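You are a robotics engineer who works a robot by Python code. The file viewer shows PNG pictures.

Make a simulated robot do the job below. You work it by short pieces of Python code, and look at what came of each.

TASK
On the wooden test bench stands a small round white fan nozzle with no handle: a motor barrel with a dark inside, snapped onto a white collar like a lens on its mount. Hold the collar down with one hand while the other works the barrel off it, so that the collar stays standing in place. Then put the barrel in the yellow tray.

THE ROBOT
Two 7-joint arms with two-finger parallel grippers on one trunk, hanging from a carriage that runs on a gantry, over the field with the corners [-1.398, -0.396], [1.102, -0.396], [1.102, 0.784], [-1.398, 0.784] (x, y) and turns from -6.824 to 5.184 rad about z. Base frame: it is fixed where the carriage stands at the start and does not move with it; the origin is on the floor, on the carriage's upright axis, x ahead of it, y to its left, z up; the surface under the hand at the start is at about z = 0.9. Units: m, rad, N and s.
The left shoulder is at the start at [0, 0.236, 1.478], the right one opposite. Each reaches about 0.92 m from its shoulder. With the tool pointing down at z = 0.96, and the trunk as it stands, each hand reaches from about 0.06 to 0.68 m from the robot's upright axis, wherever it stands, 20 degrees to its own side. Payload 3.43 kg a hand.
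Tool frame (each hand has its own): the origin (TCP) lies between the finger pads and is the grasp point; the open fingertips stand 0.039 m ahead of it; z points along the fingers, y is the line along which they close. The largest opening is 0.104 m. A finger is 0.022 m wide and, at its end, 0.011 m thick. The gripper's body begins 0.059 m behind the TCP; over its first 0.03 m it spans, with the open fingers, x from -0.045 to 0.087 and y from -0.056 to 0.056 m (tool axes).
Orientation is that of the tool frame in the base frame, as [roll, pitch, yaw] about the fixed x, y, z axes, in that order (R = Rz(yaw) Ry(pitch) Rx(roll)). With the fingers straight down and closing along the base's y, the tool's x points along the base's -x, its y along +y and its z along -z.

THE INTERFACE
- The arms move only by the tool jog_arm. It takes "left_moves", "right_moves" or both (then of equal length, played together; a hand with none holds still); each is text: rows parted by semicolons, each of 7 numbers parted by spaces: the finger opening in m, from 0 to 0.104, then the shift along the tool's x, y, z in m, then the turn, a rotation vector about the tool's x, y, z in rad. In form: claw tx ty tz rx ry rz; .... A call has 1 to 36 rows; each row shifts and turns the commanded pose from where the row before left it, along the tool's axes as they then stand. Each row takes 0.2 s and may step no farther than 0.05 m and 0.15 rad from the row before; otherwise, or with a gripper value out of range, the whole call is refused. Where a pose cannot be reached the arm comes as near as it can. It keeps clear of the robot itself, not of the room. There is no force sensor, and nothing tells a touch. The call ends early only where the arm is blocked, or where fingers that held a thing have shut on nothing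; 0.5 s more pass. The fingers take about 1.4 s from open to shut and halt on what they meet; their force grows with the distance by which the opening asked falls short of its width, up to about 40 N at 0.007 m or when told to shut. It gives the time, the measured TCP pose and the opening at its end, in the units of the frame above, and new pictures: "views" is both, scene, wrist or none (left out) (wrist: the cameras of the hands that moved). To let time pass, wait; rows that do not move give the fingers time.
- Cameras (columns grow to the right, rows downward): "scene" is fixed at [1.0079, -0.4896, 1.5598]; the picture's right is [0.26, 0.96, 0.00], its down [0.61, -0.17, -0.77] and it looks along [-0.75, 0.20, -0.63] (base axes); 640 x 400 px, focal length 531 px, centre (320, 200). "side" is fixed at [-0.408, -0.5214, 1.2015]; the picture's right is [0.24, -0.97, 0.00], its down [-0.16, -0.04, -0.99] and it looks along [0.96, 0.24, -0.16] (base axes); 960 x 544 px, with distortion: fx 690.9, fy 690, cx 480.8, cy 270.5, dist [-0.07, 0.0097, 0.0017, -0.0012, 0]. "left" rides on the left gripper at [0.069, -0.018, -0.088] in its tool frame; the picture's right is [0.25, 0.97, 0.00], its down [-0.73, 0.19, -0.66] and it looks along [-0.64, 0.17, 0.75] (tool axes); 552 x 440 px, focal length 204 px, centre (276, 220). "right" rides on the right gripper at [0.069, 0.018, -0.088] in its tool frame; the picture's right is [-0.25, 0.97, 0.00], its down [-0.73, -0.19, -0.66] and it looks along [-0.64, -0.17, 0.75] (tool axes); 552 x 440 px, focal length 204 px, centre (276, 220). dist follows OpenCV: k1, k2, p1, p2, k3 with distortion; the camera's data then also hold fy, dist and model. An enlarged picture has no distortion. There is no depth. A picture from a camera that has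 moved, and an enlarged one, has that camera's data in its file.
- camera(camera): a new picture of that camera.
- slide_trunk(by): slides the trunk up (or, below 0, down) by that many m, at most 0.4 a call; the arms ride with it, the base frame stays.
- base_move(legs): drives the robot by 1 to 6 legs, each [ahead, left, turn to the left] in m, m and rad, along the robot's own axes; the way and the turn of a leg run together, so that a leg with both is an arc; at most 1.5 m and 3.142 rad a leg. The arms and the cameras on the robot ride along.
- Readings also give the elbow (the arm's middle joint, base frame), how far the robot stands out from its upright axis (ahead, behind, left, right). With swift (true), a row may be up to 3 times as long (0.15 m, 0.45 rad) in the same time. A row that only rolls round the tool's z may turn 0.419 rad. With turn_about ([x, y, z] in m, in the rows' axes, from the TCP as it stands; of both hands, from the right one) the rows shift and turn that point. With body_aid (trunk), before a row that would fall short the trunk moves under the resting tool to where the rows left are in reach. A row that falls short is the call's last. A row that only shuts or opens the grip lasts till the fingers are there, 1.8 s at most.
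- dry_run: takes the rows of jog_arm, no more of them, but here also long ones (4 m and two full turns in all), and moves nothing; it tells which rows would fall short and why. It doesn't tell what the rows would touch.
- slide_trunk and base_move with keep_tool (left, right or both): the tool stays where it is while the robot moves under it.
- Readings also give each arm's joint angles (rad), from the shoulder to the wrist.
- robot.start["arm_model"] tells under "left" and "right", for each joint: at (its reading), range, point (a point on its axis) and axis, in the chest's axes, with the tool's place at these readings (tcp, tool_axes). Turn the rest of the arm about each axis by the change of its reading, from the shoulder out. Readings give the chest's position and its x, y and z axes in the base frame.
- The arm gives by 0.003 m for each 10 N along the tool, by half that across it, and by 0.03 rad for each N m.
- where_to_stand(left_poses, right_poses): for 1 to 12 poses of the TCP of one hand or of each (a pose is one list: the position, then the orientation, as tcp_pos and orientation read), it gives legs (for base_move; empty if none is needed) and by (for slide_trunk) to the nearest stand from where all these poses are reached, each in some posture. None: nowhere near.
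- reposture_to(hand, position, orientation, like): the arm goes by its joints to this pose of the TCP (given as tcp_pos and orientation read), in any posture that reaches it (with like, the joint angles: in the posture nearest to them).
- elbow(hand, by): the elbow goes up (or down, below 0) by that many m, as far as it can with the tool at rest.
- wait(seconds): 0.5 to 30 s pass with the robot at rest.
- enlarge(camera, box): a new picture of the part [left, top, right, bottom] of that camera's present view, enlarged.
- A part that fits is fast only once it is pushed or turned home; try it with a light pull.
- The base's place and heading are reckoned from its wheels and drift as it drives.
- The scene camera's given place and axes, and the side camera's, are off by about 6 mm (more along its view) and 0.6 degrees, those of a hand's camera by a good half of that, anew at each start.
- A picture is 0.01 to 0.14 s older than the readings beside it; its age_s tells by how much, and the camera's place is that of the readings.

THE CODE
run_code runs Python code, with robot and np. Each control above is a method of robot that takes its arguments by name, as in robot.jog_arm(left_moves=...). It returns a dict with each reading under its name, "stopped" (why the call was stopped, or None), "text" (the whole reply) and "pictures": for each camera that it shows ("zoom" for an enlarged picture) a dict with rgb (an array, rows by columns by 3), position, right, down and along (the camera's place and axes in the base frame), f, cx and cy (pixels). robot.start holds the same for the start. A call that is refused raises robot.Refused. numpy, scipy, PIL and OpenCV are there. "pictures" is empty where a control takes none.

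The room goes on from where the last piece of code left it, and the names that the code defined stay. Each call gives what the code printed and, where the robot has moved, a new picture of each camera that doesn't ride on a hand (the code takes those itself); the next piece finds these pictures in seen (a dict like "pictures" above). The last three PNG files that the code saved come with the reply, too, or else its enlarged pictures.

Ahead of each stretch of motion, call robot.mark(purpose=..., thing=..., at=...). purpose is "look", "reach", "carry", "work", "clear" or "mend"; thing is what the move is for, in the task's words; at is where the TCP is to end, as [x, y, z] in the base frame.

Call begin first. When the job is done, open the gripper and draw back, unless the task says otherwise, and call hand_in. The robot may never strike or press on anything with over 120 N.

Request:
begin()

```text
The code runs in /workdir/runs/start0.
time_s: 0.0
left_tcp_pos: [0.5082, -0.0059, 1.1368]
left_orientation: [3.141, 0.0, -3.14]
left_width: 0.104
left_joint angles: [-0.445, 0.503, 0.136, 1.365, 2.016, 2.674, 2.461]
left_elbow: [0.1847, 0.1481, 1.2263]
right_tcp_pos: [0.3677, -0.4163, 1.2235]
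right_orientation: [-3.141, 0.0, 3.141]
right_width: 0.1037
right_joint angles: [0.454, -0.641, 1.655, 1.047, 1.847, 2.861, 1.393]
right_elbow: [0.0555, -0.264, 1.2965]
trunk travel left (down, up): [-0.491, 0.149]
robot x, y, heading: [0.004, 0.0013, 0.0]
stands out: [0.57, 0.175, 0.33, 0.482]
chest position: [0.0005, -0.0007, 1.4794]
chest axes: [[1.0, 0.0, 0.0], [0.0, 1.0, 0.0], [0.0, 0.0, 1.0]]
at 0 s; pictures: scene, side
```

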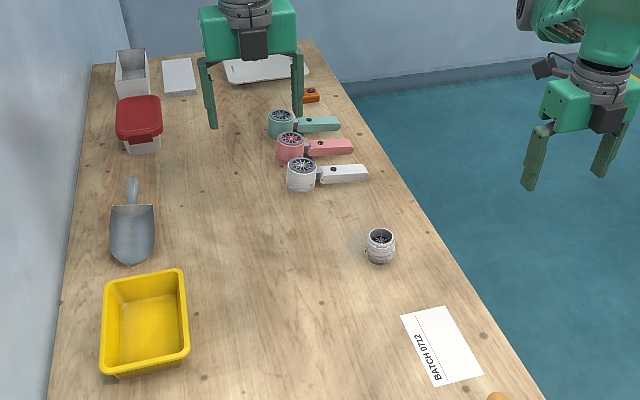

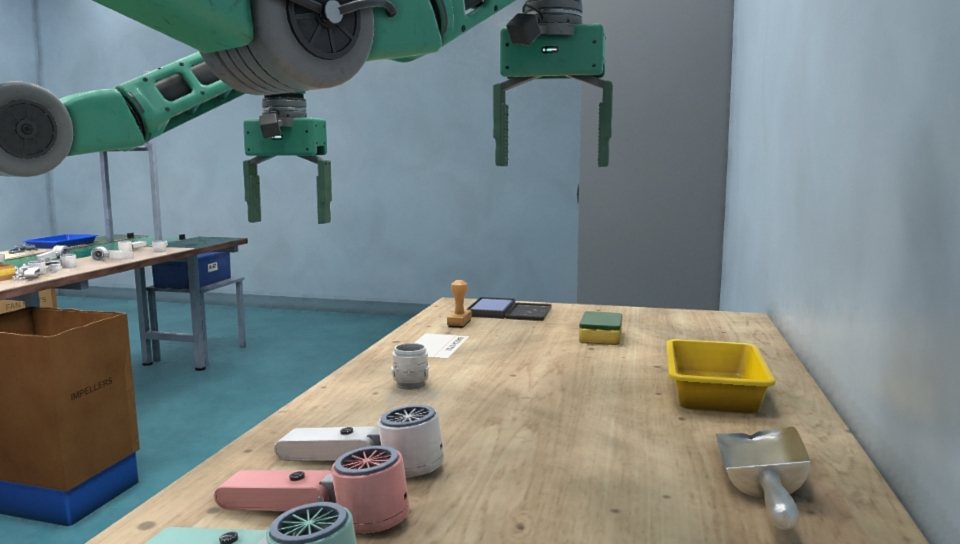

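```python
from PIL import Image
print(robot.start.keys())
print(robot.start['arm_model'])
for k,p in robot.start['pictures'].items():
    print(k,{a:b for a,b in p.items() if a!='rgb'})
z1=robot.enlarge(camera='scene',box=[340,215,420,275])
z2=robot.enlarge(camera='side',box=[360,325,460,405])
for z in (z1,z2):
    p=z['pictures']['zoom'];print(p['rgb'].shape,{a:b for a,b in p.items() if a!='rgb'})
```

```text
dict_keys(['stopped', 'text', 'time_s', 'left_tcp_pos', 'left_orientation', 'left_width', 'left_joint angles', 'left_elbow', 'right_tcp_pos', 'right_orientation', 'right_width', 'right_joint angles', 'right_elbow', 'trunk travel left (down, up)', 'robot x, y, heading', 'stands out', 'chest position', 'chest axes', 'pictures', 'arm_model'])
{'left': {'at': [-0.44454, 0.50318, 0.13561, 1.36432, 2.01568, 2.6735, 2.46022], 'range': [[-1.8675, 1.8675], [-1.15192, 2.16421], [-0.45379, 1.65806], [0.03491, 2.56563], [-2.86234, 2.86234], [-2.86234, 2.86234], [-3.00197, 3.00197]], 'point': [[0.0, 0.2359, 0.1028], [0.0, 0.2359, 0.0], [0.0704, 0.2024, -0.1416], [0.1847, 0.1479, -0.2491], [0.2976, 0.0941, -0.2326], [0.5075, -0.0059, -0.1253], [0.5075, -0.0059, -0.1953]], 'axis': [[0.0, 0.0, 1.0], [-0.4301, -0.9028, 0.0], [-0.4301, -0.9028, 0.0], [-0.4301, -0.9028, 0.0], [-0.8197, 0.3905, -0.4191], [-0.5454, 0.6726, 0.5001], [-0.0001, 0.0, 1.0]], 'slides': [False, False, False, False, False, False, False], 'tcp': [0.5076, -0.0059, -0.3398], 'tool_axes': [[-1.0, 0.0, -0.0001], [0.0, 1.0, 0.0], [0.0001, 0.0, -1.0]]}, 'right': {'at': [0.45396, -0.64019, 1.65422, 1.0465, 1.84708, 2.86007, 1.39312], 'range': [[-1.8675, 1.8675], [-1.15192, 2.16421], [-0.45379, 1.65806], [0.03491, 2.56563], [-2.86234, 2.86234], [-2.86234, 2.86234], [-3.00197, 3.00197]], 'point': [[0.0, -0.2359, 0.1028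], [0.0, -0.2359, 0.0], [-0.0868, -0.1935, -0.1297], [0.0544, -0.2624, -0.1833], [0.1658, -0.3168, -0.1597], [0.3689, -0.4159, -0.0392], [0.3689, -0.4159, -0.1092]], 'axis': [[0.0, 0.0, -1.0], [-0.4385, -0.8987, 0.0], [-0.4385, -0.8987, 0.0], [-0.4385, -0.8987, 0.0], [0.7931, -0.387, 0.4704], [0.8525, -0.1531, -0.4998], [0.0004, 0.0, -1.0]], 'slides': [False, False, False, False, False, False, False], 'tcp': [0.369, -0.4159, -0.2537], 'tool_axes': [[-1.0, 0.0001, -0.0004], [0.0001, 1.0, 0.0], [0.0004, 0.0, -1.0]]}}
scene {'position': array([ 1.0079, -0.4896,  1.5598]), 'right': array([0.2636, 0.9646, 0.    ]), 'down': array([ 0.6112, -0.167 , -0.7736]), 'along': array([-0.7462,  0.2039, -0.6337]), 'f': 531.4, 'cx': 320.0, 'cy': 200.0, 'age_s': 0.037}
right {'position': array([ 0.3016, -0.3986,  1.3127]), 'right': array([0.2525, 0.9676, 0.0014]), 'down': array([ 0.7293, -0.1912,  0.657 ]), 'along': array([ 0.6359, -0.1649, -0.7539]), 'f': 204.3, 'cx': 276.0, 'cy': 220.0, 'age_s': 0.045}
left {'position': array([ 0.4389, -0.0242,  1.2263]), 'right': array([-2.532e-01,  9.674e-01, -5.000e-04]), 'down': array([0.7294, 0.1912, 0.6569]), 'along': array([ 0.6355,  0.1659, -0.754 ]), 'f': 204.3, 'cx': 276.0, 'cy': 220.0, 'age_s': 0.014}
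side {'position': array([-0.408 , -0.5214,  1.2015]), 'right': array([ 0.2404, -0.9707,  0.    ]), 'down': array([-0.1576, -0.039 , -0.9867]), 'along': array([ 0.9578,  0.2372, -0.1624]), 'f': 690.9, 'cx': 480.8, 'cy': 270.5, 'fy': 690.0, 'dist': array([-0.07  ,  0.0097,  0.0017, -0.0012,  0.    ]), 'model': 'radial', 'age_s': 0.033}
(400, 640, 3) {'position': array([ 1.0079, -0.4896,  1.5598]), 'right': array([0.2636, 0.9646, 0.    ]), 'down': array([ 0.6112, -0.167 , -0.7736]), 'along': array([-0.7462,  0.2039, -0.6337]), 'f': 3542.9, 'cx': -80.0, 'cy': -100.0, 'age_s': 0.037}
(544, 960, 3) {'position': array([-0.408 , -0.5214,  1.2015]), 'right': array([ 0.2404, -0.9707,  0.    ]), 'down': array([-0.1576, -0.039 , -0.9867]), 'along': array([ 0.9578,  0.2372, -0.1624]), 'f': 4671.1, 'cx': 960.1, 'cy': -369.3, 'age_s': 0.033}
at 0 s; pictures: 002_zoom.png, 003_zoom.png
```

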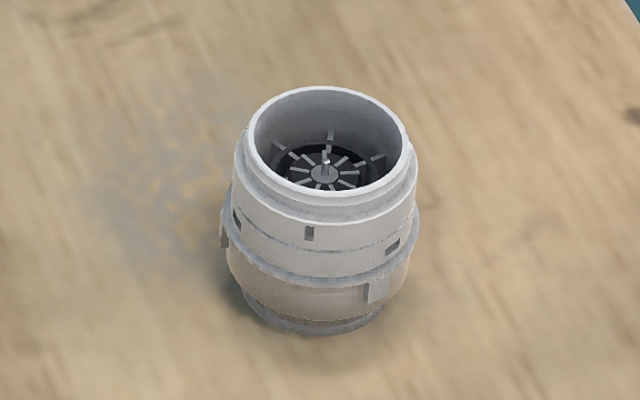

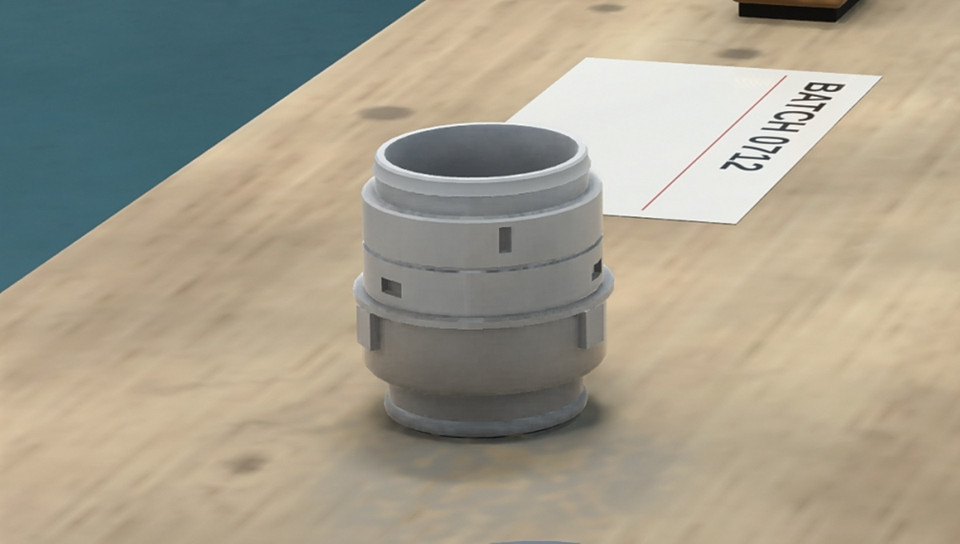

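```python
import cv2
def ray(p,u,v):
    x=(u-p['cx'])/p['f']; y=(v-p['cy'])/p.get('fy',p['f'])
    if 'dist' in p:
        K=np.array([[p['f'],0,p['cx']],[0,p['fy'],p['cy']],[0,0,1]])
        x,y=cv2.undistortPoints(np.array([[[u,v]]],float),K,np.array(p['dist']))[0,0]
    d=np.array(p['along'])+x*np.array(p['right'])+y*np.array(p['down'])
    return np.array(p['position']),d/np.linalg.norm(d)
def tri(rs):
    A=np.zeros((3,3));b=np.zeros(3)
    for o,d in rs:
        M=np.eye(3)-np.outer(d,d);A+=M;b+=M@o
    x=np.linalg.solve(A,b)
    return x,[np.linalg.norm(np.cross(x-o,d)) for o,d in rs]
def onz(p,u,v,z):
    o,d=ray(p,u,v);return o+d*(z-o[2])/d[2]
def proj(p,X):
    d=np.array(X)-p['position'];z=d@p['along']
    return np.stack([p['cx']+p['f']*(d@p['right'])/z,p['cy']+p.get('fy',p['f'])*(d@p['down'])/z],-1)
Zs=z1['pictures']['zoom'];Zd=z2['pictures']['zoom']
print(tri([ray(Zs,327,140),ray(Zd,482,151)]))
S=robot.start['pictures']
Image.fromarray(np.hstack([S['left']['rgb'],S['right']['rgb']])).save('hands.png')
```

```text
(array([ 0.41497653, -0.22285929,  0.95672578]), [np.float64(5.4952496994235044e-05), np.float64(5.495249699436516e-05)])
at 0 s; pictures: hands.png
```

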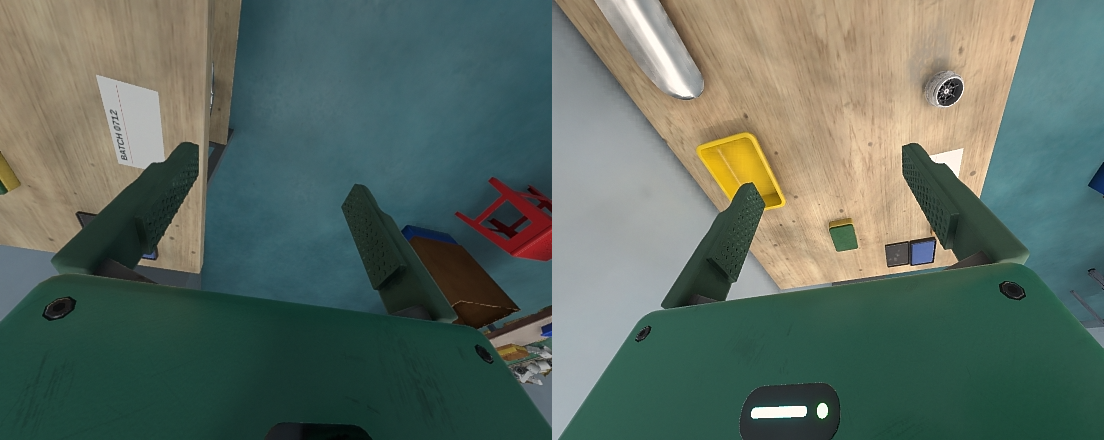

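```python
z3=robot.enlarge(camera='right',box=[350,55,435,123])
Zr=z3['pictures']['zoom']
print({a:b for a,b in Zr.items() if a!='rgb'})
z4=robot.enlarge(camera='scene',box=[60,250,260,395])
z5=robot.enlarge(camera='side',box=[640,320,800,425])
```

```text
{'position': array([ 0.3016, -0.3986,  1.3127]), 'right': array([0.2525, 0.9676, 0.0014]), 'down': array([ 0.7293, -0.1912,  0.657 ]), 'along': array([ 0.6359, -0.1649, -0.7539]), 'f': 1321.7, 'cx': -477.8, 'cy': 1067.6, 'age_s': 0.045}
at 0 s; pictures: 004_zoom.png, 005_zoom.png, 006_zoom.png
```

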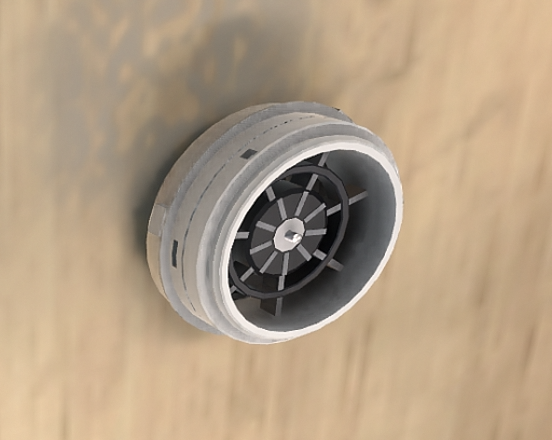

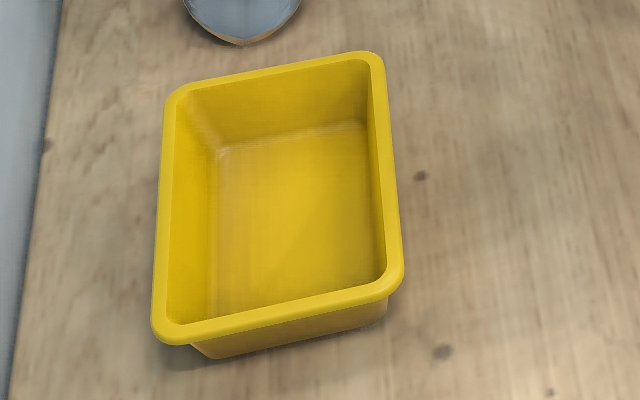

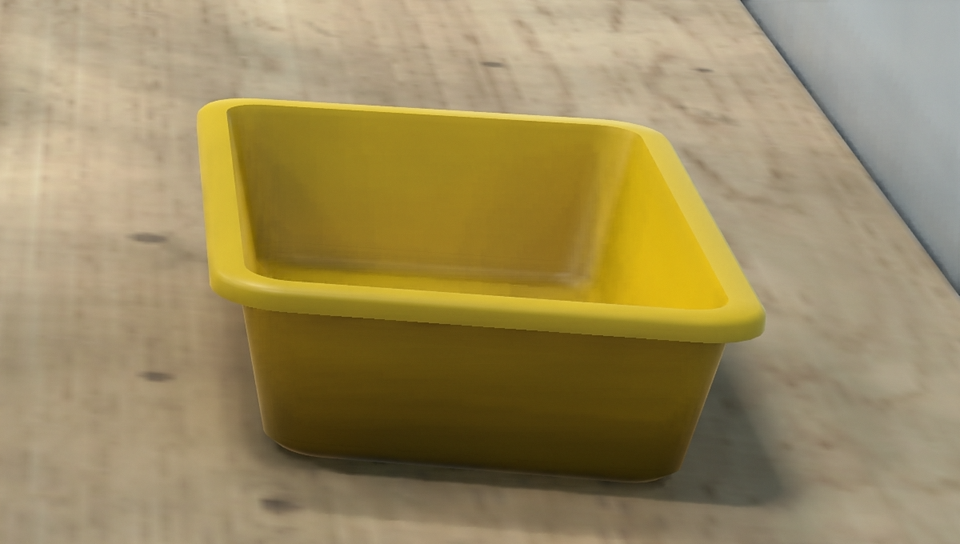

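```python
g1=robot.enlarge(camera='scene',box=[480,40,640,200])
g2=robot.enlarge(camera='side',box=[440,0,680,180])
g3=robot.enlarge(camera='left',box=[40,120,260,300])
for z in (g1,g2,g3):
    p=z['pictures']['zoom'];print(p['rgb'].shape,{a:b for a,b in p.items() if a!='rgb'})
```

```text
(400, 640, 3) {'position': array([ 1.0079, -0.4896,  1.5598]), 'right': array([0.2636, 0.9646, 0.    ]), 'down': array([ 0.6112, -0.167 , -0.7736]), 'along': array([-0.7462,  0.2039, -0.6337]), 'f': 1328.6, 'cx': -160.0, 'cy': 400.0, 'age_s': 0.037}
(544, 960, 3) {'position': array([-0.408 , -0.5214,  1.2015]), 'right': array([ 0.2404, -0.9707,  0.    ]), 'down': array([-0.1576, -0.039 , -0.9867]), 'along': array([ 0.9578,  0.2372, -0.1624]), 'f': 2026.1, 'cx': 242.3, 'cy': 810.3, 'age_s': 0.033}
(440, 552, 3) {'position': array([ 0.4389, -0.0242,  1.2263]), 'right': array([-2.532e-01,  9.674e-01, -5.000e-04]), 'down': array([0.7294, 0.1912, 0.6569]), 'along': array([ 0.6355,  0.1659, -0.754 ]), 'f': 499.3, 'cx': 584.0, 'cy': 244.4, 'age_s': 0.014}
at 0 s; pictures: 007_zoom.png, 008_zoom.png, 009_zoom.png
```

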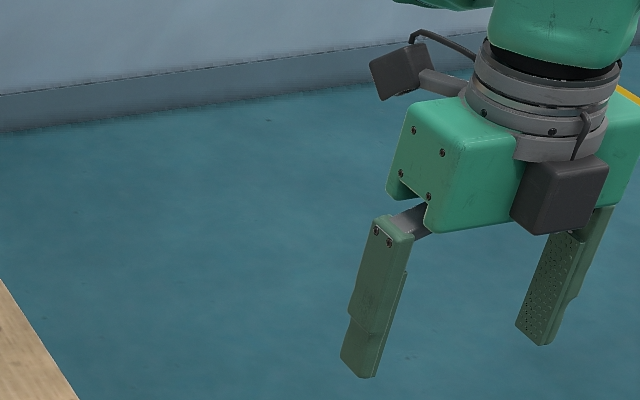

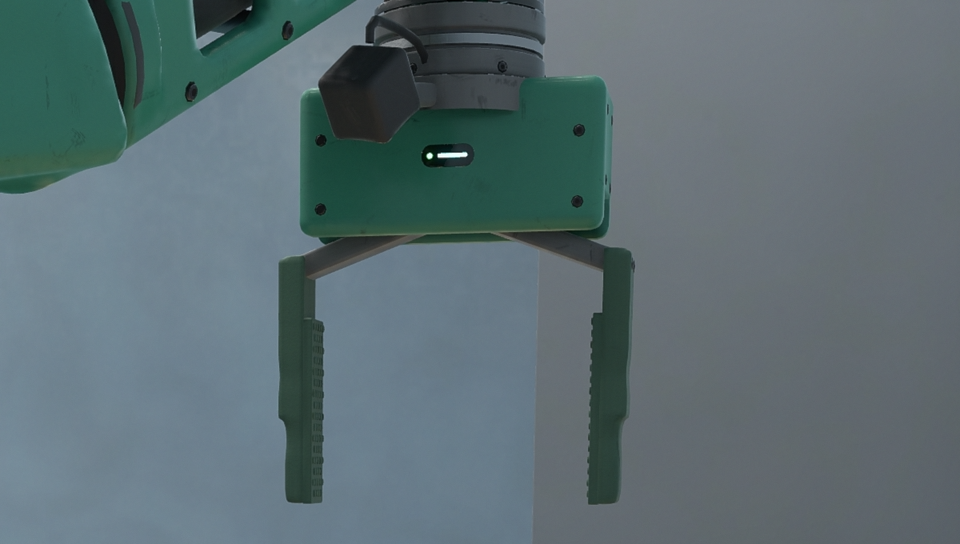

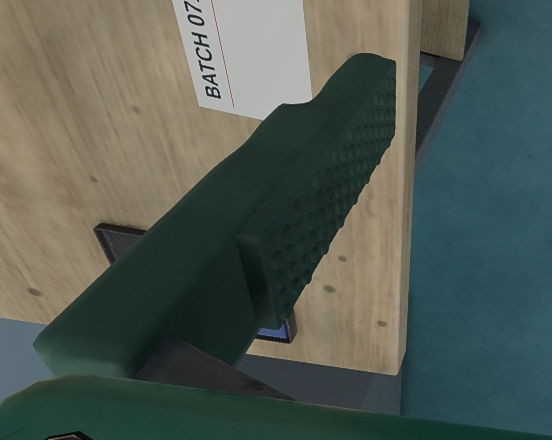

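```python
np.set_printoptions(precision=4,suppress=True)
Ts=z4['pictures']['zoom'];Td=z5['pictures']['zoom']
print('top 3 cams',tri([ray(Zs,327,140),ray(Zd,482,151),ray(Zr,311,237)]))
print('paper corner',tri([ray(S['scene'],483,374),ray(Zd,586,58)]),tri([ray(S['scene'],434,387),ray(Zd,882,76)]),tri([ray(S['scene'],401,315),ray(Zd,737,224)]))
# tray rim corners (inner)
for a,b in [((380,282),(232,108)),((168,325),(640,128)),((180,92),(725,308)),((368,58),(250,275))]:
    print('tray',tri([ray(Ts,*a),ray(Td,*b)]))
for u,v in [(313,42),(545,398),(430,222)]: print('edge',onz(S['scene'],u,v,0.905))
for u,v in [(93,65),(47,398)]: print('wall edge',onz(S['scene'],u,v,0.905))
for u,v in [(368,175),(302,175)]: print('white fan',onz(S['scene'],u,v,0.93))
print('stamp',onz(S['side'],459,323,0.905))
# profile overlay
from PIL import ImageDraw
def overlay(p,c,rings,name=None):
    im=Image.fromarray(p['rgb']).convert('RGB');d=ImageDraw.Draw(im)
    a=np.linspace(0,2*np.pi,90)
    for r,z in rings:
        P=np.stack([c[0]+r*np.cos(a),c[1]+r*np.sin(a),0*a+z],1)
        for u,v in proj(p,P): d.point((u,v),fill=(255,0,0))
    if name: im.save(name)
    return im
c=np.array([0.41498,-0.22286,0.9567])
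rings=[(0.0205,c[2]),(0.023,c[2]-0.0085),(0.023,c[2]-0.0175),(0.025,c[2]-0.027),(0.0232,c[2]-0.040),(0.0197,c[2]-0.0505)]
overlay(Zd,c,rings).crop((300,80,680,470)).resize((1140,1170),Image.LANCZOS).save('o1.png')
overlay(Zs,c,rings).crop((180,60,460,360)).resize((840,900),Image.LANCZOS).save('o2.png')
```

```text
top 3 cams (array([ 0.408 , -0.2263,  0.9536]), [np.float64(0.006049206841298831), np.float64(0.005182274679872075), np.float64(0.008640399299018149)])
paper corner (array([ 0.6653, -0.1609,  0.9075]), [np.float64(0.0012445920098364956), np.float64(0.0012445920098363896)]) (array([ 0.6663, -0.2359,  0.9079]), [np.float64(0.0003095362388192952), np.float64(0.0003095362388193172)]) (array([ 0.5412, -0.2346,  0.9072]), [np.float64(0.0013784888742523732), np.float64(0.001378488874252458)])
tray (array([ 0.552 , -0.5579,  0.9503]), [np.float64(0.0006386834700376976), np.float64(0.0006386834700375929)])
tray (array([ 0.5496, -0.6591,  0.9514]), [np.float64(0.003546792937020166), np.float64(0.0035467929370201767)])
tray (array([ 0.398 , -0.6577,  0.9509]), [np.float64(0.0028163504101141297), np.float64(0.0028163504101141232)])
tray (array([ 0.3999, -0.5559,  0.9506]), [np.float64(0.0024423102450741754), np.float64(0.0024423102450742)])
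edge [-0.5029 -0.0989  0.905 ]
edge [ 0.7189 -0.0989  0.905 ]
edge [ 0.3525 -0.0995  0.905 ]
wall edge [-0.511  -0.7378  0.905 ]
wall edge [ 0.5435 -0.7409  0.905 ]
white fan [ 0.2159 -0.1745  0.93  ]
white fan [ 0.1814 -0.3008  0.93  ]
stamp [ 0.7634 -0.1907  0.905 ]
at 0 s; pictures: o1.png, o2.png
```

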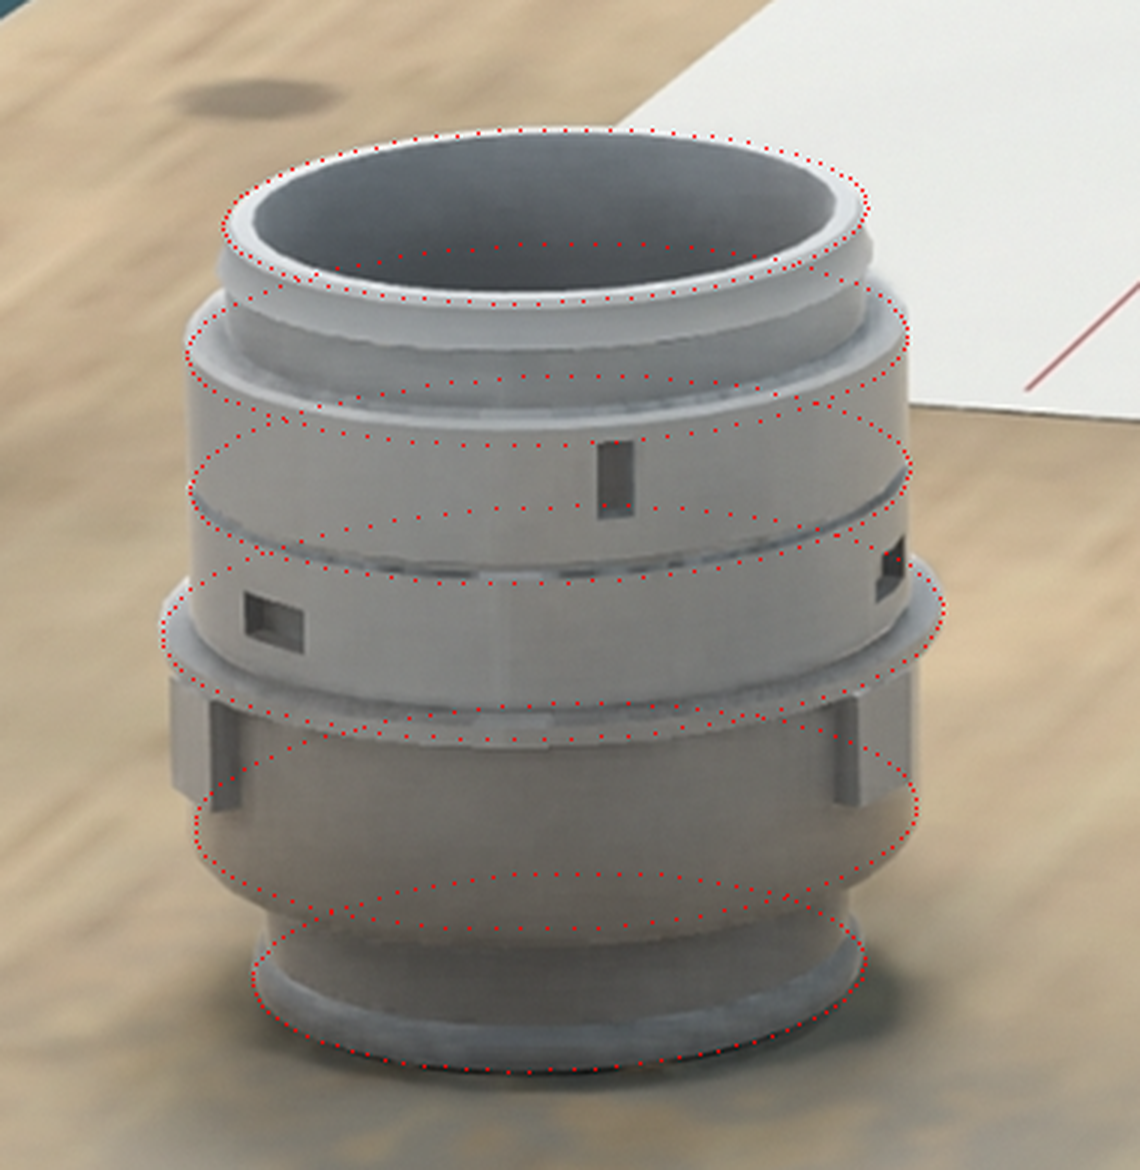

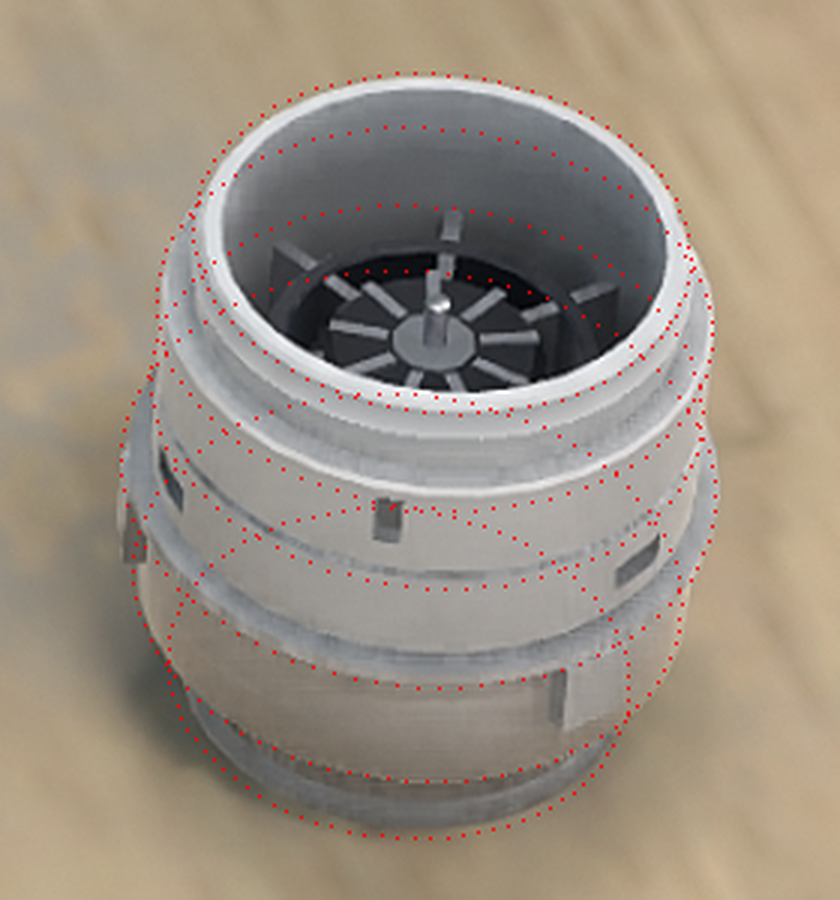

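```python
from scipy.spatial.transform import Rotation as Rot, Slerp
def pose(r,h): return np.array(r[h+'_tcp_pos']),Rot.from_euler('xyz',r[h+'_orientation']).as_matrix()
def finger_edges(P,R,w,tip=0.039,L=0.03):
    E=[]
    for s in (1,-1):
        C=[np.array([x,s*y,z]) for z in (tip,tip-L) for x,y in ((.011,w/2),(-.011,w/2),(-.011,w/2+.011),(.011,w/2+.011))]
        C=[P+R@q for q in C]
        for i in range(4): E+= [(C[i],C[(i+1)%4]),(C[i],C[i+4])]
    return E
def draw_edges(p,E,im=None,col=(255,255,0)):
    im=im or Image.fromarray(p['rgb']).convert('RGB');d=ImageDraw.Draw(im)
    for a,b in E:
        d.line([tuple(proj(p,a)),tuple(proj(p,b))],fill=col)
    return im
st=robot.start
PL,RL=pose(st,'left');PR,RR=pose(st,'right')
E=finger_edges(PL,RL,.104)+finger_edges(PR,RR,.104)
def zoom(cam,box): return robot.enlarge(camera=cam,box=[int(round(b)) for b in box])['pictures']['zoom']
a=zoom('side',[208,160,368,250]);b=zoom('side',[475,100,635,190])
im=Image.new('RGB',(960,1088));im.paste(draw_edges(a,E),(0,0));im.paste(draw_edges(b,E),(0,544));im.save('o1.png')
a2=zoom('scene',[510,130,622,200]);b2=zoom('scene',[198,70,310,140])
im=Image.new('RGB',(640,800));im.paste(draw_edges(a2,E),(0,0));im.paste(draw_edges(b2,E),(0,400));im.save('o2.png')
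a3=zoom('left',[150,100,400,300]);b3=zoom('right',[150,100,400,300])
im=Image.new('RGB',(1104,440));im.paste(draw_edges(a3,E[:16]),(0,0));im.paste(draw_edges(b3,E[16:]),(552,0));im.save('o3.png')
```

```text
at 0 s; pictures: o1.png, o2.png, o3.png
```

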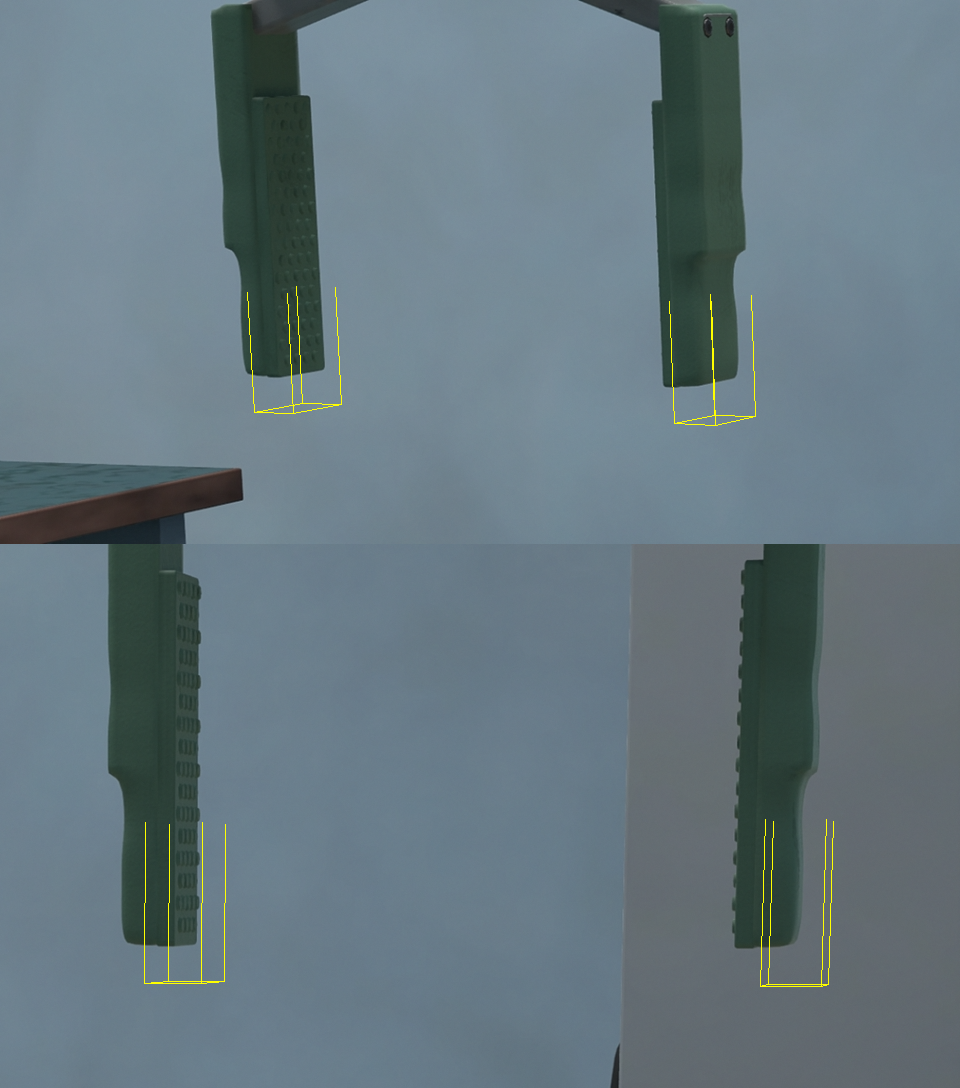

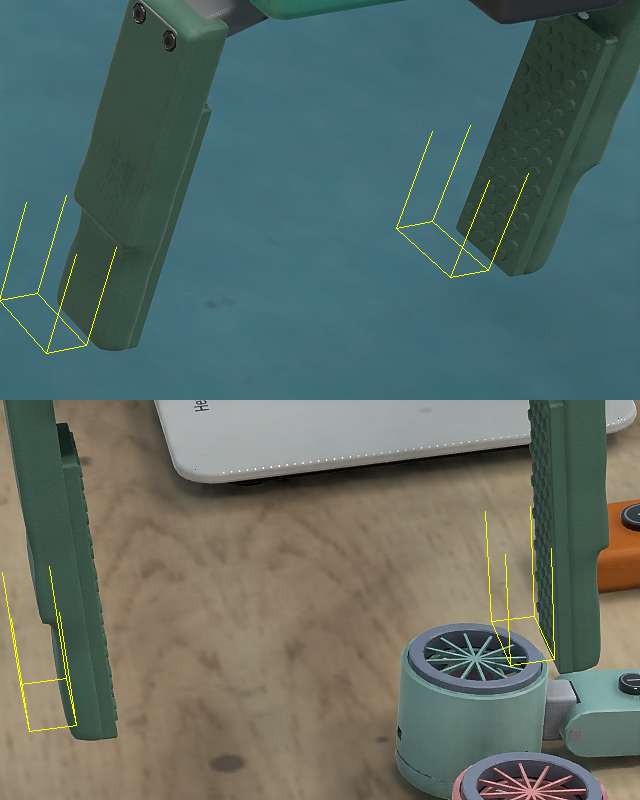

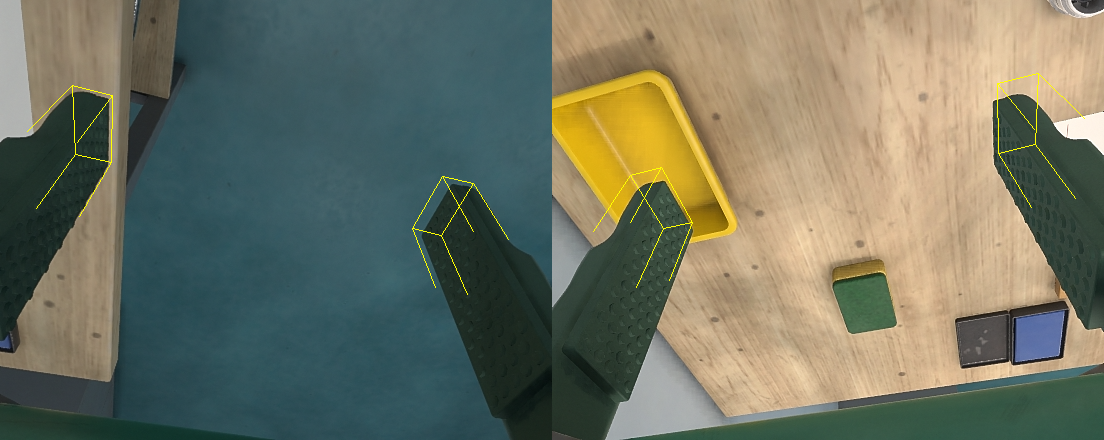

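```python
from scipy.optimize import least_squares
CAMS=['scene','side','left','right']
def corr(p,cam,x):
    i=CAMS.index(cam);t=x[6*i:6*i+3];w=x[6*i+3:6*i+6]
    M=np.stack([p['right'],p['down'],p['along']],1)
    q=dict(p);q['position']=p['position']+M@t;M2=M@Rot.from_rotvec(w).as_matrix()
    q['right'],q['down'],q['along']=M2.T;return q
def tipmid(P,R,w,s,tip=0.039): return P+R@np.array([0,s*w/2,tip])
known=[(a,'side',tipmid(PL,RL,.104,1),(301.5,372.5)),(a,'side',tipmid(PL,RL,.104,-1),(681,383)),
(b,'side',tipmid(PR,RR,.104,1),(185,400.5)),(b,'side',tipmid(PR,RR,.104,-1),(738.5,402.5)),
(a2,'scene',tipmid(PL,RL,.104,1),(483.5,253)),(a2,'scene',tipmid(PL,RL,.104,-1),(114.5,323)),
(b2,'scene',tipmid(PR,RR,.104,1),(548.5,252)),(b2,'scene',tipmid(PR,RR,.104,-1),(111.5,317)),
(b3,'right',tipmid(PR,RR,.104,1),(442.5,130)),(b3,'right',tipmid(PR,RR,.104,-1),(126,204.5)),
(a3,'left',tipmid(PL,RL,.104,-1),(111,128.5)),(a3,'left',tipmid(PL,RL,.104,1),(437.5,210.5))]
shared=[[(Zs,'scene',(327,140)),(Zd,'side',(482,150.5)),(Zr,'right',(311,237))],
[(S['scene'],'scene',(483,374)),(Zd,'side',(586,58))],
[(S['scene'],'scene',(434,387)),(Zd,'side',(882,76)),(S['left'],'left',(117.5,164.5))],
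[(S['scene'],'scene',(401,315)),(Zd,'side',(737,224)),(S['left'],'left',(96.5,75))],
[(S['scene'],'scene',(445.5,305.5)),(S['left'],'left',(158.5,91.5)),(S['right'],'right',(411.5,148.5))]]
def BA():
    X0=np.concatenate([tri([ray(p,*uv) for p,_,uv in s])[0] for s in shared])
    def res(x):
        r=[]
        for i,cn in enumerate(CAMS):
            k=1 if i<2 else .55
            r+=list(x[6*i:6*i+3]/(k*np.array([.004,.004,.008])))+list(x[6*i+3:6*i+6]/(k*0.008))
        for p,cn,X,uv in known:
            q=corr(p,cn,x);dist=(X-q['position'])@q['along']
            r+=list((proj(q,X)-uv)/q['f']*dist/0.001)
        for j,s in enumerate(shared):
            X=x[24+3*j:27+3*j]
            for p,cn,uv in s:
                q=corr(p,cn,x);dist=(X-q['position'])@q['along']
                r+=list((proj(q,X)-uv)/np.hypot(0.7,0.0007*q['f']/dist))
        return np.array(r)
    s=least_squares(res,np.concatenate([np.zeros(24),X0]),x_scale=0.01)
    return s.x,s.fun
xc,f=BA();print(xc[:24].reshape(4,6));print(xc[24:].reshape(-1,3));print(np.round(f,1))
AM=st['arm_model']
def fk(h,q,chest=np.array([0.0005,-0.0007,1.477])):
    m=AM[h];R=np.eye(3);t=np.zeros(3);pts=[]
    for i in range(7):
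        ax=np.array(m['axis'][i]);ax/=np.linalg.norm(ax);pt=np.array(m['point'][i])
        pts.append(R@pt+t+chest)
        Ri=Rot.from_rotvec(ax*(q[i]-m['at'][i])).as_matrix()
        t=t+R@(pt-Ri@pt);R=R@Ri
    return R@np.array(m['tcp'])+t+chest,R@np.array(m['tool_axes']).T,np.array(pts)
print(fk('left',st['left_joint angles']))
```

```text
[[-0.0022 -0.0013  0.0022  0.0015 -0.0121  0.0045]
 [ 0.0011  0.0038 -0.0059 -0.0055  0.0039 -0.    ]
 [-0.0013 -0.0012  0.0042  0.0045 -0.0018 -0.0006]
 [ 0.0003 -0.0022 -0.0013 -0.      0.0013  0.0013]]
[[ 0.4016 -0.2318  0.951 ]
 [ 0.6546 -0.169   0.9001]
 [ 0.6562 -0.2443  0.9006]
 [ 0.5299 -0.2436  0.9   ]
 [ 0.5293 -0.1678  0.8993]]
[-0.5 -0.3  0.3  0.2 -1.5  0.6  0.3  1.  -0.7 -0.7  0.5 -0.  -0.6 -0.6
  1.   1.  -0.4 -0.1  0.1 -1.  -0.3 -0.   0.3  0.3  0.2  0.  -0.7 -0.1
  0.9 -0.  -0.3  0.  -0.5  0.3  0.3  0.  -1.1  0.3  0.9 -0.6  0.  -0.4
 -0.2 -0.4  0.4  1.2 -0.4 -0.9  0.2 -0.7  0.1  0.6 -0.   0.5  0.7 -0.5
  0.4  0.3  0.2  0.3  0.4 -0.6  0.7 -1.1 -0.7  1.1 -1.  -0.1 -0.7  0.
 -0.2  0.3 -0.3  0.3  0.4 -0.5]
(array([ 0.508 , -0.007 ,  1.1375]), array([[-1.    , -0.0004,  0.0004],
       [-0.0004,  1.    , -0.0009],
       [-0.0004, -0.0009, -1.    ]]), array([[ 0.0005,  0.2352,  1.5798],
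       [ 0.0005,  0.2352,  1.477 ],
       [ 0.0709,  0.2017,  1.3354],
       [ 0.1852,  0.1471,  1.2279],
       [ 0.298 ,  0.0933,  1.2445],
       [ 0.5078, -0.0068,  1.352 ],
       [ 0.5078, -0.0068,  1.282 ]]))
at 0 s; pictures: none, as the robot has not moved
```

```python
G1=corr(g1['pictures']['zoom'],'scene',xc);G2=corr(g2['pictures']['zoom'],'side',xc)
def on_toolx(p,u,v,P,R,x):
    o,d=ray(p,u,v);o=R.T@(o-P);d=R.T@d;return o+d*(x-o[0])/d[0]
for uv in [(527,236),(583,227),(552,178),(608,168)]: print('box',on_toolx(G1,*uv,PL,RL,-0.045))
for uv in [(318,85),(335,138),(385,142),(422,105),(402,52),(352,45)]: print('cam',on_toolx(G2,*uv,PR,RR,0.076))
for uv in [(303,235),(603,228),(303,90),(604,77)]: print('body',on_toolx(G2,*uv,PR,RR,0.028))
def on_tooly(p,u,v,P,R,y):
    o,d=ray(p,u,v);o=R.T@(o-P);d=R.T@d;return o+d*(y-o[1])/d[1]
for uv in [(368,63),(380,100),(420,88),(425,45)]: print('camL',on_tooly(G1,*uv,PL,RL,-0.025))
def Rside(phi,th):
    phi,th=np.radians([phi,th])
    z=np.array([np.cos(th)*np.cos(phi),np.cos(th)*np.sin(phi),-np.sin(th)])
    x=np.array([np.sin(th)*np.cos(phi),np.sin(th)*np.sin(phi),np.cos(th)])
    return np.stack([x,np.cross(z,x),z],1)
def rows(P0,R0,poses):
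    out=[]
    for w,P,R in poses:
        t=R0.T@(P-P0);r=Rot.from_matrix(R0.T@R).as_rotvec()
        out.append(' '.join('%.5f'%v for v in [w,*t,*r]));P0,R0=P,R
    return '; '.join(out)
C=np.array([0.4016,-0.2318,0.900])
for phi in (-60,-73,-90):
    R=Rside(phi,22);P=C+[0,0,.0145]-R[:,2]*0.034
    r=robot.dry_run(left_moves=rows(PL,RL,[(.08,P-R[:,2]*0.06,R),(.08,P,R)]))
    print(phi,r['text'])
```

```text
box [-0.045  -0.0199 -0.0687]
box [-0.045   0.0123 -0.0683]
box [-0.045  -0.0178 -0.1007]
box [-0.045   0.0132 -0.1012]
cam [ 0.076   0.0376 -0.1026]
cam [ 0.076   0.0316 -0.0851]
cam [ 0.076   0.0143 -0.0832]
cam [ 0.076   0.0019 -0.0947]
cam [ 0.076   0.0089 -0.112 ]
cam [ 0.076   0.026  -0.1151]
body [ 0.028   0.0528 -0.0588]
body [ 0.028  -0.0561 -0.0584]
body [ 0.028   0.0531 -0.1098]
body [ 0.028  -0.055  -0.1097]
camL [ 0.0988 -0.025  -0.0958]
camL [ 0.0808 -0.025  -0.0819]
camL [ 0.0522 -0.025  -0.1025]
camL [ 0.0576 -0.025  -0.1243]
-60 left hand would fall short: row 1, 2 (row 1: joint 7 at its end (1 is at the shoulder); short by 0.231 m and 1.85 rad; another posture of the arm reaches the last pose; with body_aid the robot looks for a place from which the rows are in reach)
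-73 left hand would fall short: row 1, 2 (row 1: joint 7 at its end (1 is at the shoulder); short by 0.214 m and 1.676 rad; another posture of the arm reaches the last pose; with body_aid the robot looks for a place from which the rows are in reach)
-90 left hand would fall short: row 1, 2 (row 1: joint 7 at its end (1 is at the shoulder); short by 0.192 m and 1.414 rad; another posture of the arm reaches the last pose; with body_aid the robot looks for a place from which the rows are in reach)
at 0 s; pictures: scene, side
```

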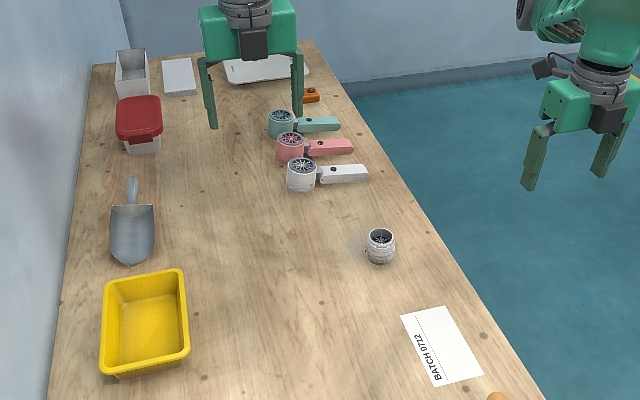

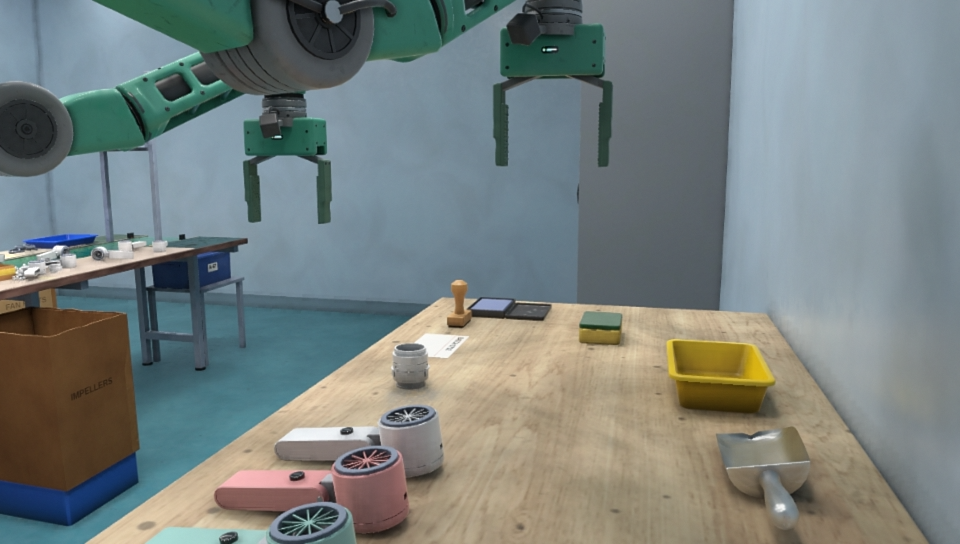

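```python
def ik(h,P,R,q0,chest=np.array([0.0005,-0.0007,1.477]),reg=0.003,qref=None):
    rg=np.array(AM[h]['range']);qref=q0 if qref is None else qref
    def res(q):
        p,r,_=fk(h,q,chest)
        return np.concatenate([(p-P)*3,Rot.from_matrix(R.T@r).as_rotvec(),reg*(q-qref)])
    s=least_squares(res,np.clip(q0,rg[:,0]+.031,rg[:,1]-.031),bounds=(rg[:,0]+.03,rg[:,1]-.03))
    return s.x,np.linalg.norm(s.fun[:6])
qL=np.array(st['left_joint angles']);qR=np.array(st['right_joint angles'])
rng=np.random.default_rng(0)
def sols(h,P,R,q0,n=25,**k):
    out=[];rg=np.array(AM[h]['range'])
    for i in range(n):
        q=q0.copy()
        if i: q[4:]=rng.uniform(rg[4:,0],rg[4:,1]);q[:4]+=rng.normal(0,.3,4)
        q,e=ik(h,P,R,q,qref=q0,**k)
        if e<2e-3 and all(np.abs(q-o).max()>.2 for o in out): out.append(q)
    return out
for phi in (-45,-60,-73,-90,-105):
    R=Rside(phi,22);P=C+[0,0,.0145]-R[:,2]*0.034
    for q in sols('left',P,R,qL,12): print(phi,q,np.abs(q-qL).max().round(2),fk('left',q)[2][3])
```

```text
-45 [-0.9062 -0.2516  0.5968  0.8488 -1.4502 -0.1298 -1.5815] 4.04 [0.0313 0.1959 1.1809]
-45 [-0.9063 -0.2453  0.5788  0.8645  1.6597  0.1306  1.4612] 2.54 [0.0308 0.1964 1.1796]
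-60 [-0.7521  0.0455 -0.0624  1.2921  1.3005 -0.3371  1.9118] 3.01 [0.0313 0.2064 1.1531]
-60 [-0.752   0.0673 -0.1071  1.3166 -2.0163  0.3381 -1.3945] 4.03 [0.0312 0.2065 1.1526]
-73 [-0.6365  0.1441 -0.1038  1.2241  1.5159 -0.7006  1.7647] 3.37 [0.0546 0.1952 1.1569]
-73 [-0.6364  0.1593 -0.1349  1.2409 -1.9887  0.7012 -1.737 ] 4.2 [0.0545 0.1953 1.1566]
-90 [-0.5329  0.3476 -0.1327  0.997   1.6486 -1.126   1.6957] 3.8 [0.1093 0.171  1.175 ]
-90 [-0.5329  0.3633 -0.1652  1.0145 -2.1053  1.1265 -2.0565] 4.52 [0.1091 0.1711 1.1747]
-105 [-0.4878  0.7048 -0.2053  0.5428  1.7365 -1.4123  1.5352] 4.09 [0.1906 0.1343 1.2298]
-105 [-0.4878  0.7097 -0.2162  0.5493 -2.2118  1.4127 -2.4123] 4.87 [0.1905 0.1344 1.2297]
at 0 s; pictures: none, as the robot has not moved
```

```python
PHI,TH=-73,21
RLg=Rside(PHI,TH);PLg=C+[0,0,.0140]-RLg[:,2]*0.034
PLpre=PLg-RLg[:,2]*0.10+[0,0,0.02]
qpre,e=ik('left',PLpre,RLg,np.array([-0.63,0.14,-0.1,1.22,1.5,-0.7,1.76]),qref=qL);print(PLpre,qpre,e)
for t in np.linspace(0,1,11):
    p,r,pts=fk('left',qL+(qpre-qL)*t);print(t.round(1),p,p+r[:,2]*.039,pts[5])
def Rdown(az,tilt=0,tilt_az=0):
    # tool x at azimuth az; hand leaning by tilt toward azimuth tilt_az
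    R=Rside(az,90);t=np.radians(tilt_az)
    return Rot.from_rotvec(np.radians(tilt)*np.array([-np.sin(t),np.cos(t),0])).as_matrix()@R
for az0,az1,tl in [(180,240,0),(257,317,0),(270,315,12)]:
    R0=Rdown(az0,tl,az0);R1=Rdown(az1,tl,az1);T=C+[0,0,.035]
    poses=[(.07,T-R0[:,2]*.1,R0),(.07,T-R0[:,2]*.039,R0),(.07,T-R1[:,2]*.039,R1),(.07,T-R1[:,2]*.039+[0,0,.08],R1),(.07,np.array([.465,-.615,1.05]),Rdown(270,tl,270)),(.07,np.array([.465,-.615,.955]),Rdown(270,tl,270))]
    print(az0,az1,tl,robot.dry_run(right_moves=rows(PR,RR,poses))['text'])
    q=qR
    for w,P,R in poses:
        q,e=ik('right',P,R,q);print('   ',q,round(e,4))
```

```text
[ 0.365  -0.1122  0.982 ] [-0.4712 -0.1838 -0.0071  1.6121  1.4521 -0.9361  1.9678] 5.941713306441124e-05
0.0 [ 0.508  -0.007   1.1375] [ 0.508  -0.007   1.0985] [ 0.5078 -0.0068  1.352 ]
0.1 [0.5437 0.0494 1.1134] [0.5524 0.0589 1.0765] [ 0.4958 -0.0026  1.3159]
0.2 [0.5788 0.0904 1.111 ] [0.5965 0.1064 1.0801] [0.4817 0.0026 1.2808]
0.3 [0.6089 0.1091 1.1229] [0.6349 0.1273 1.1003] [0.4655 0.0089 1.2471]
0.4 [0.6289 0.1025 1.1397] [0.6619 0.1182 1.126 ] [0.4475 0.0162 1.2148]
0.5 [0.6341 0.0727 1.1515] [0.6717 0.0815 1.1455] [0.4277 0.0245 1.1842]
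0.6 [0.6205 0.0262 1.1502] [0.6595 0.0248 1.1493] [0.4062 0.0338 1.1552]
0.7 [ 0.5857 -0.027   1.1311] [ 0.6225 -0.0398  1.1316] [0.3832 0.0439 1.1281]
0.8 [ 0.5293 -0.075   1.0936] [ 0.5603 -0.0986  1.0919] [0.3588 0.055  1.103 ]
0.9 [ 0.4539 -0.1063  1.0415] [ 0.4759 -0.1378  1.0345] [0.3332 0.0668 1.0799]
1.0 [ 0.365  -0.1122  0.982 ] [ 0.3757 -0.147   0.968 ] [0.3065 0.0793 1.059 ]
180 240 0 every row is in reach
    [-0.0121 -0.5901  1.1161  1.2176  2.3838  2.1691  2.3958] 0.0
    [-0.0121 -0.5302  0.9868  1.1595  2.4925  1.9759  2.5045] 0.0
    [-0.012  -0.5746  1.085   1.0803  2.5115  1.9393  1.4762] 0.0
    [-0.012  -0.6638  1.2745  1.1382  2.3788  2.1773  1.3435] 0.0
    [0.6836 0.3763 0.7518 0.4712 2.5051 1.9517 0.2507] 0.0
    [0.6836 0.5276 0.457  0.3917 2.6467 1.6468 0.3922] 0.0
257 317 0 every row is in reach
    [-0.012  -0.6653  1.2688  1.097   2.4235  2.1017  1.0915] 0.0
    [-0.012  -0.5972  1.1367  1.0371  2.5217  1.9192  1.1896] 0.0
    [-0.012  -0.638   1.2337  0.9529  2.5412  1.8799  0.162 ] 0.0
    [-0.012  -0.7355  1.4212  1.0181  2.4206  2.1067  0.0415] 0.0
    [0.6836 0.3759 0.7543 0.4682 2.5058 1.9504 0.2513] 0.0
    [0.6836 0.5274 0.4588 0.3894 2.6471 1.646  0.3926] 0.0
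270 315 12 every row is in reach
    [ 0.1499 -0.6465  1.268   1.06    2.6241  2.1164  0.7204] 0.0
    [ 0.1189 -0.585   1.1398  1.0052  2.7236  1.9311  0.8263] 0.0
    [ 0.0739 -0.4644  1.2166  0.7665  2.5805  2.0664  0.0171] 0.0
    [ 0.0739 -0.5651  1.4345  0.7958  2.4417  2.2994 -0.1047] 0.0
    [0.7386 0.5915 0.5812 0.3519 2.6084 2.0487 0.1477] 0.0001
    [0.7386 0.8997 0.0676 0.2931 2.7874 1.684  0.2843] 0.0001
at 0 s; pictures: scene, side
```

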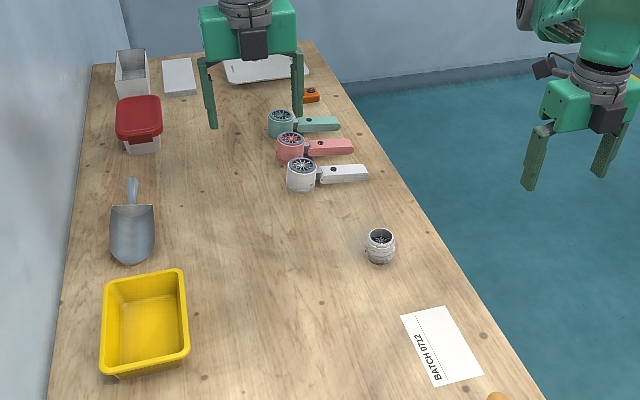

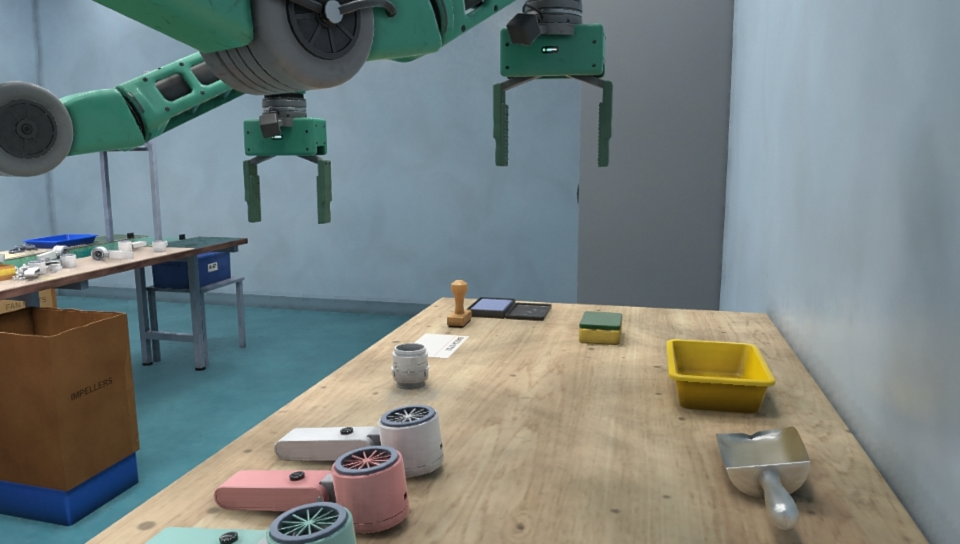

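```python
robot.mark(purpose='reach',thing='white collar',at=[float(v) for v in PLg])
r=robot.reposture_to(hand='left',position=PLpre.tolist(),orientation=Rot.from_matrix(RLg).as_euler('xyz').tolist(),like=qpre.tolist())
print(r['text'])
cur=r
pl=robot.camera(camera='left')['pictures']['left']
rings=[(0.0203,.951),(0.0228,.9432),(0.0228,.9338),(0.0248,.9242),(0.023,.911),(0.0195,.9008)]
uv=proj(pl,C+[0,0,.025]);print(uv)
zl=zoom('left',[uv[0]-55,uv[1]-44,uv[0]+55,uv[1]+44])
im=Image.new('RGB',(1104,440));im.paste(Image.fromarray(pl['rgb']),(0,0));im.paste(overlay(corr(zl,'left',xc),C,rings),(552,0));im.save('o1.png')
```

```text
time_s: 5.1
left_tcp_pos: [0.3653, -0.113, 0.9818]
left_orientation: [3.131, -1.209, -1.263]
left_width: 0.104
left_joint angles: [-0.471, -0.159, -0.056, 1.632, 1.457, -0.934, 1.965]
left_elbow: [-0.0189, 0.2429, 1.1519]
right_tcp_pos: [0.3676, -0.4163, 1.2234]
right_orientation: [-3.141, 0.0, 3.141]
right_width: 0.1037
right_joint angles: [0.454, -0.641, 1.655, 1.047, 1.847, 2.861, 1.393]
right_elbow: [0.0555, -0.264, 1.2965]
trunk travel left (down, up): [-0.491, 0.149]
robot x, y, heading: [0.004, 0.0013, 0.0]
stands out: [0.437, 0.175, 0.331, 0.482]
chest position: [0.0004, -0.0007, 1.4794]
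chest axes: [[1.0, 0.0, -0.0001], [0.0, 1.0, 0.0], [0.0001, 0.0, 1.0]]
[273.8745 138.3757]
at 5 s; pictures: scene, side, o1.png
```

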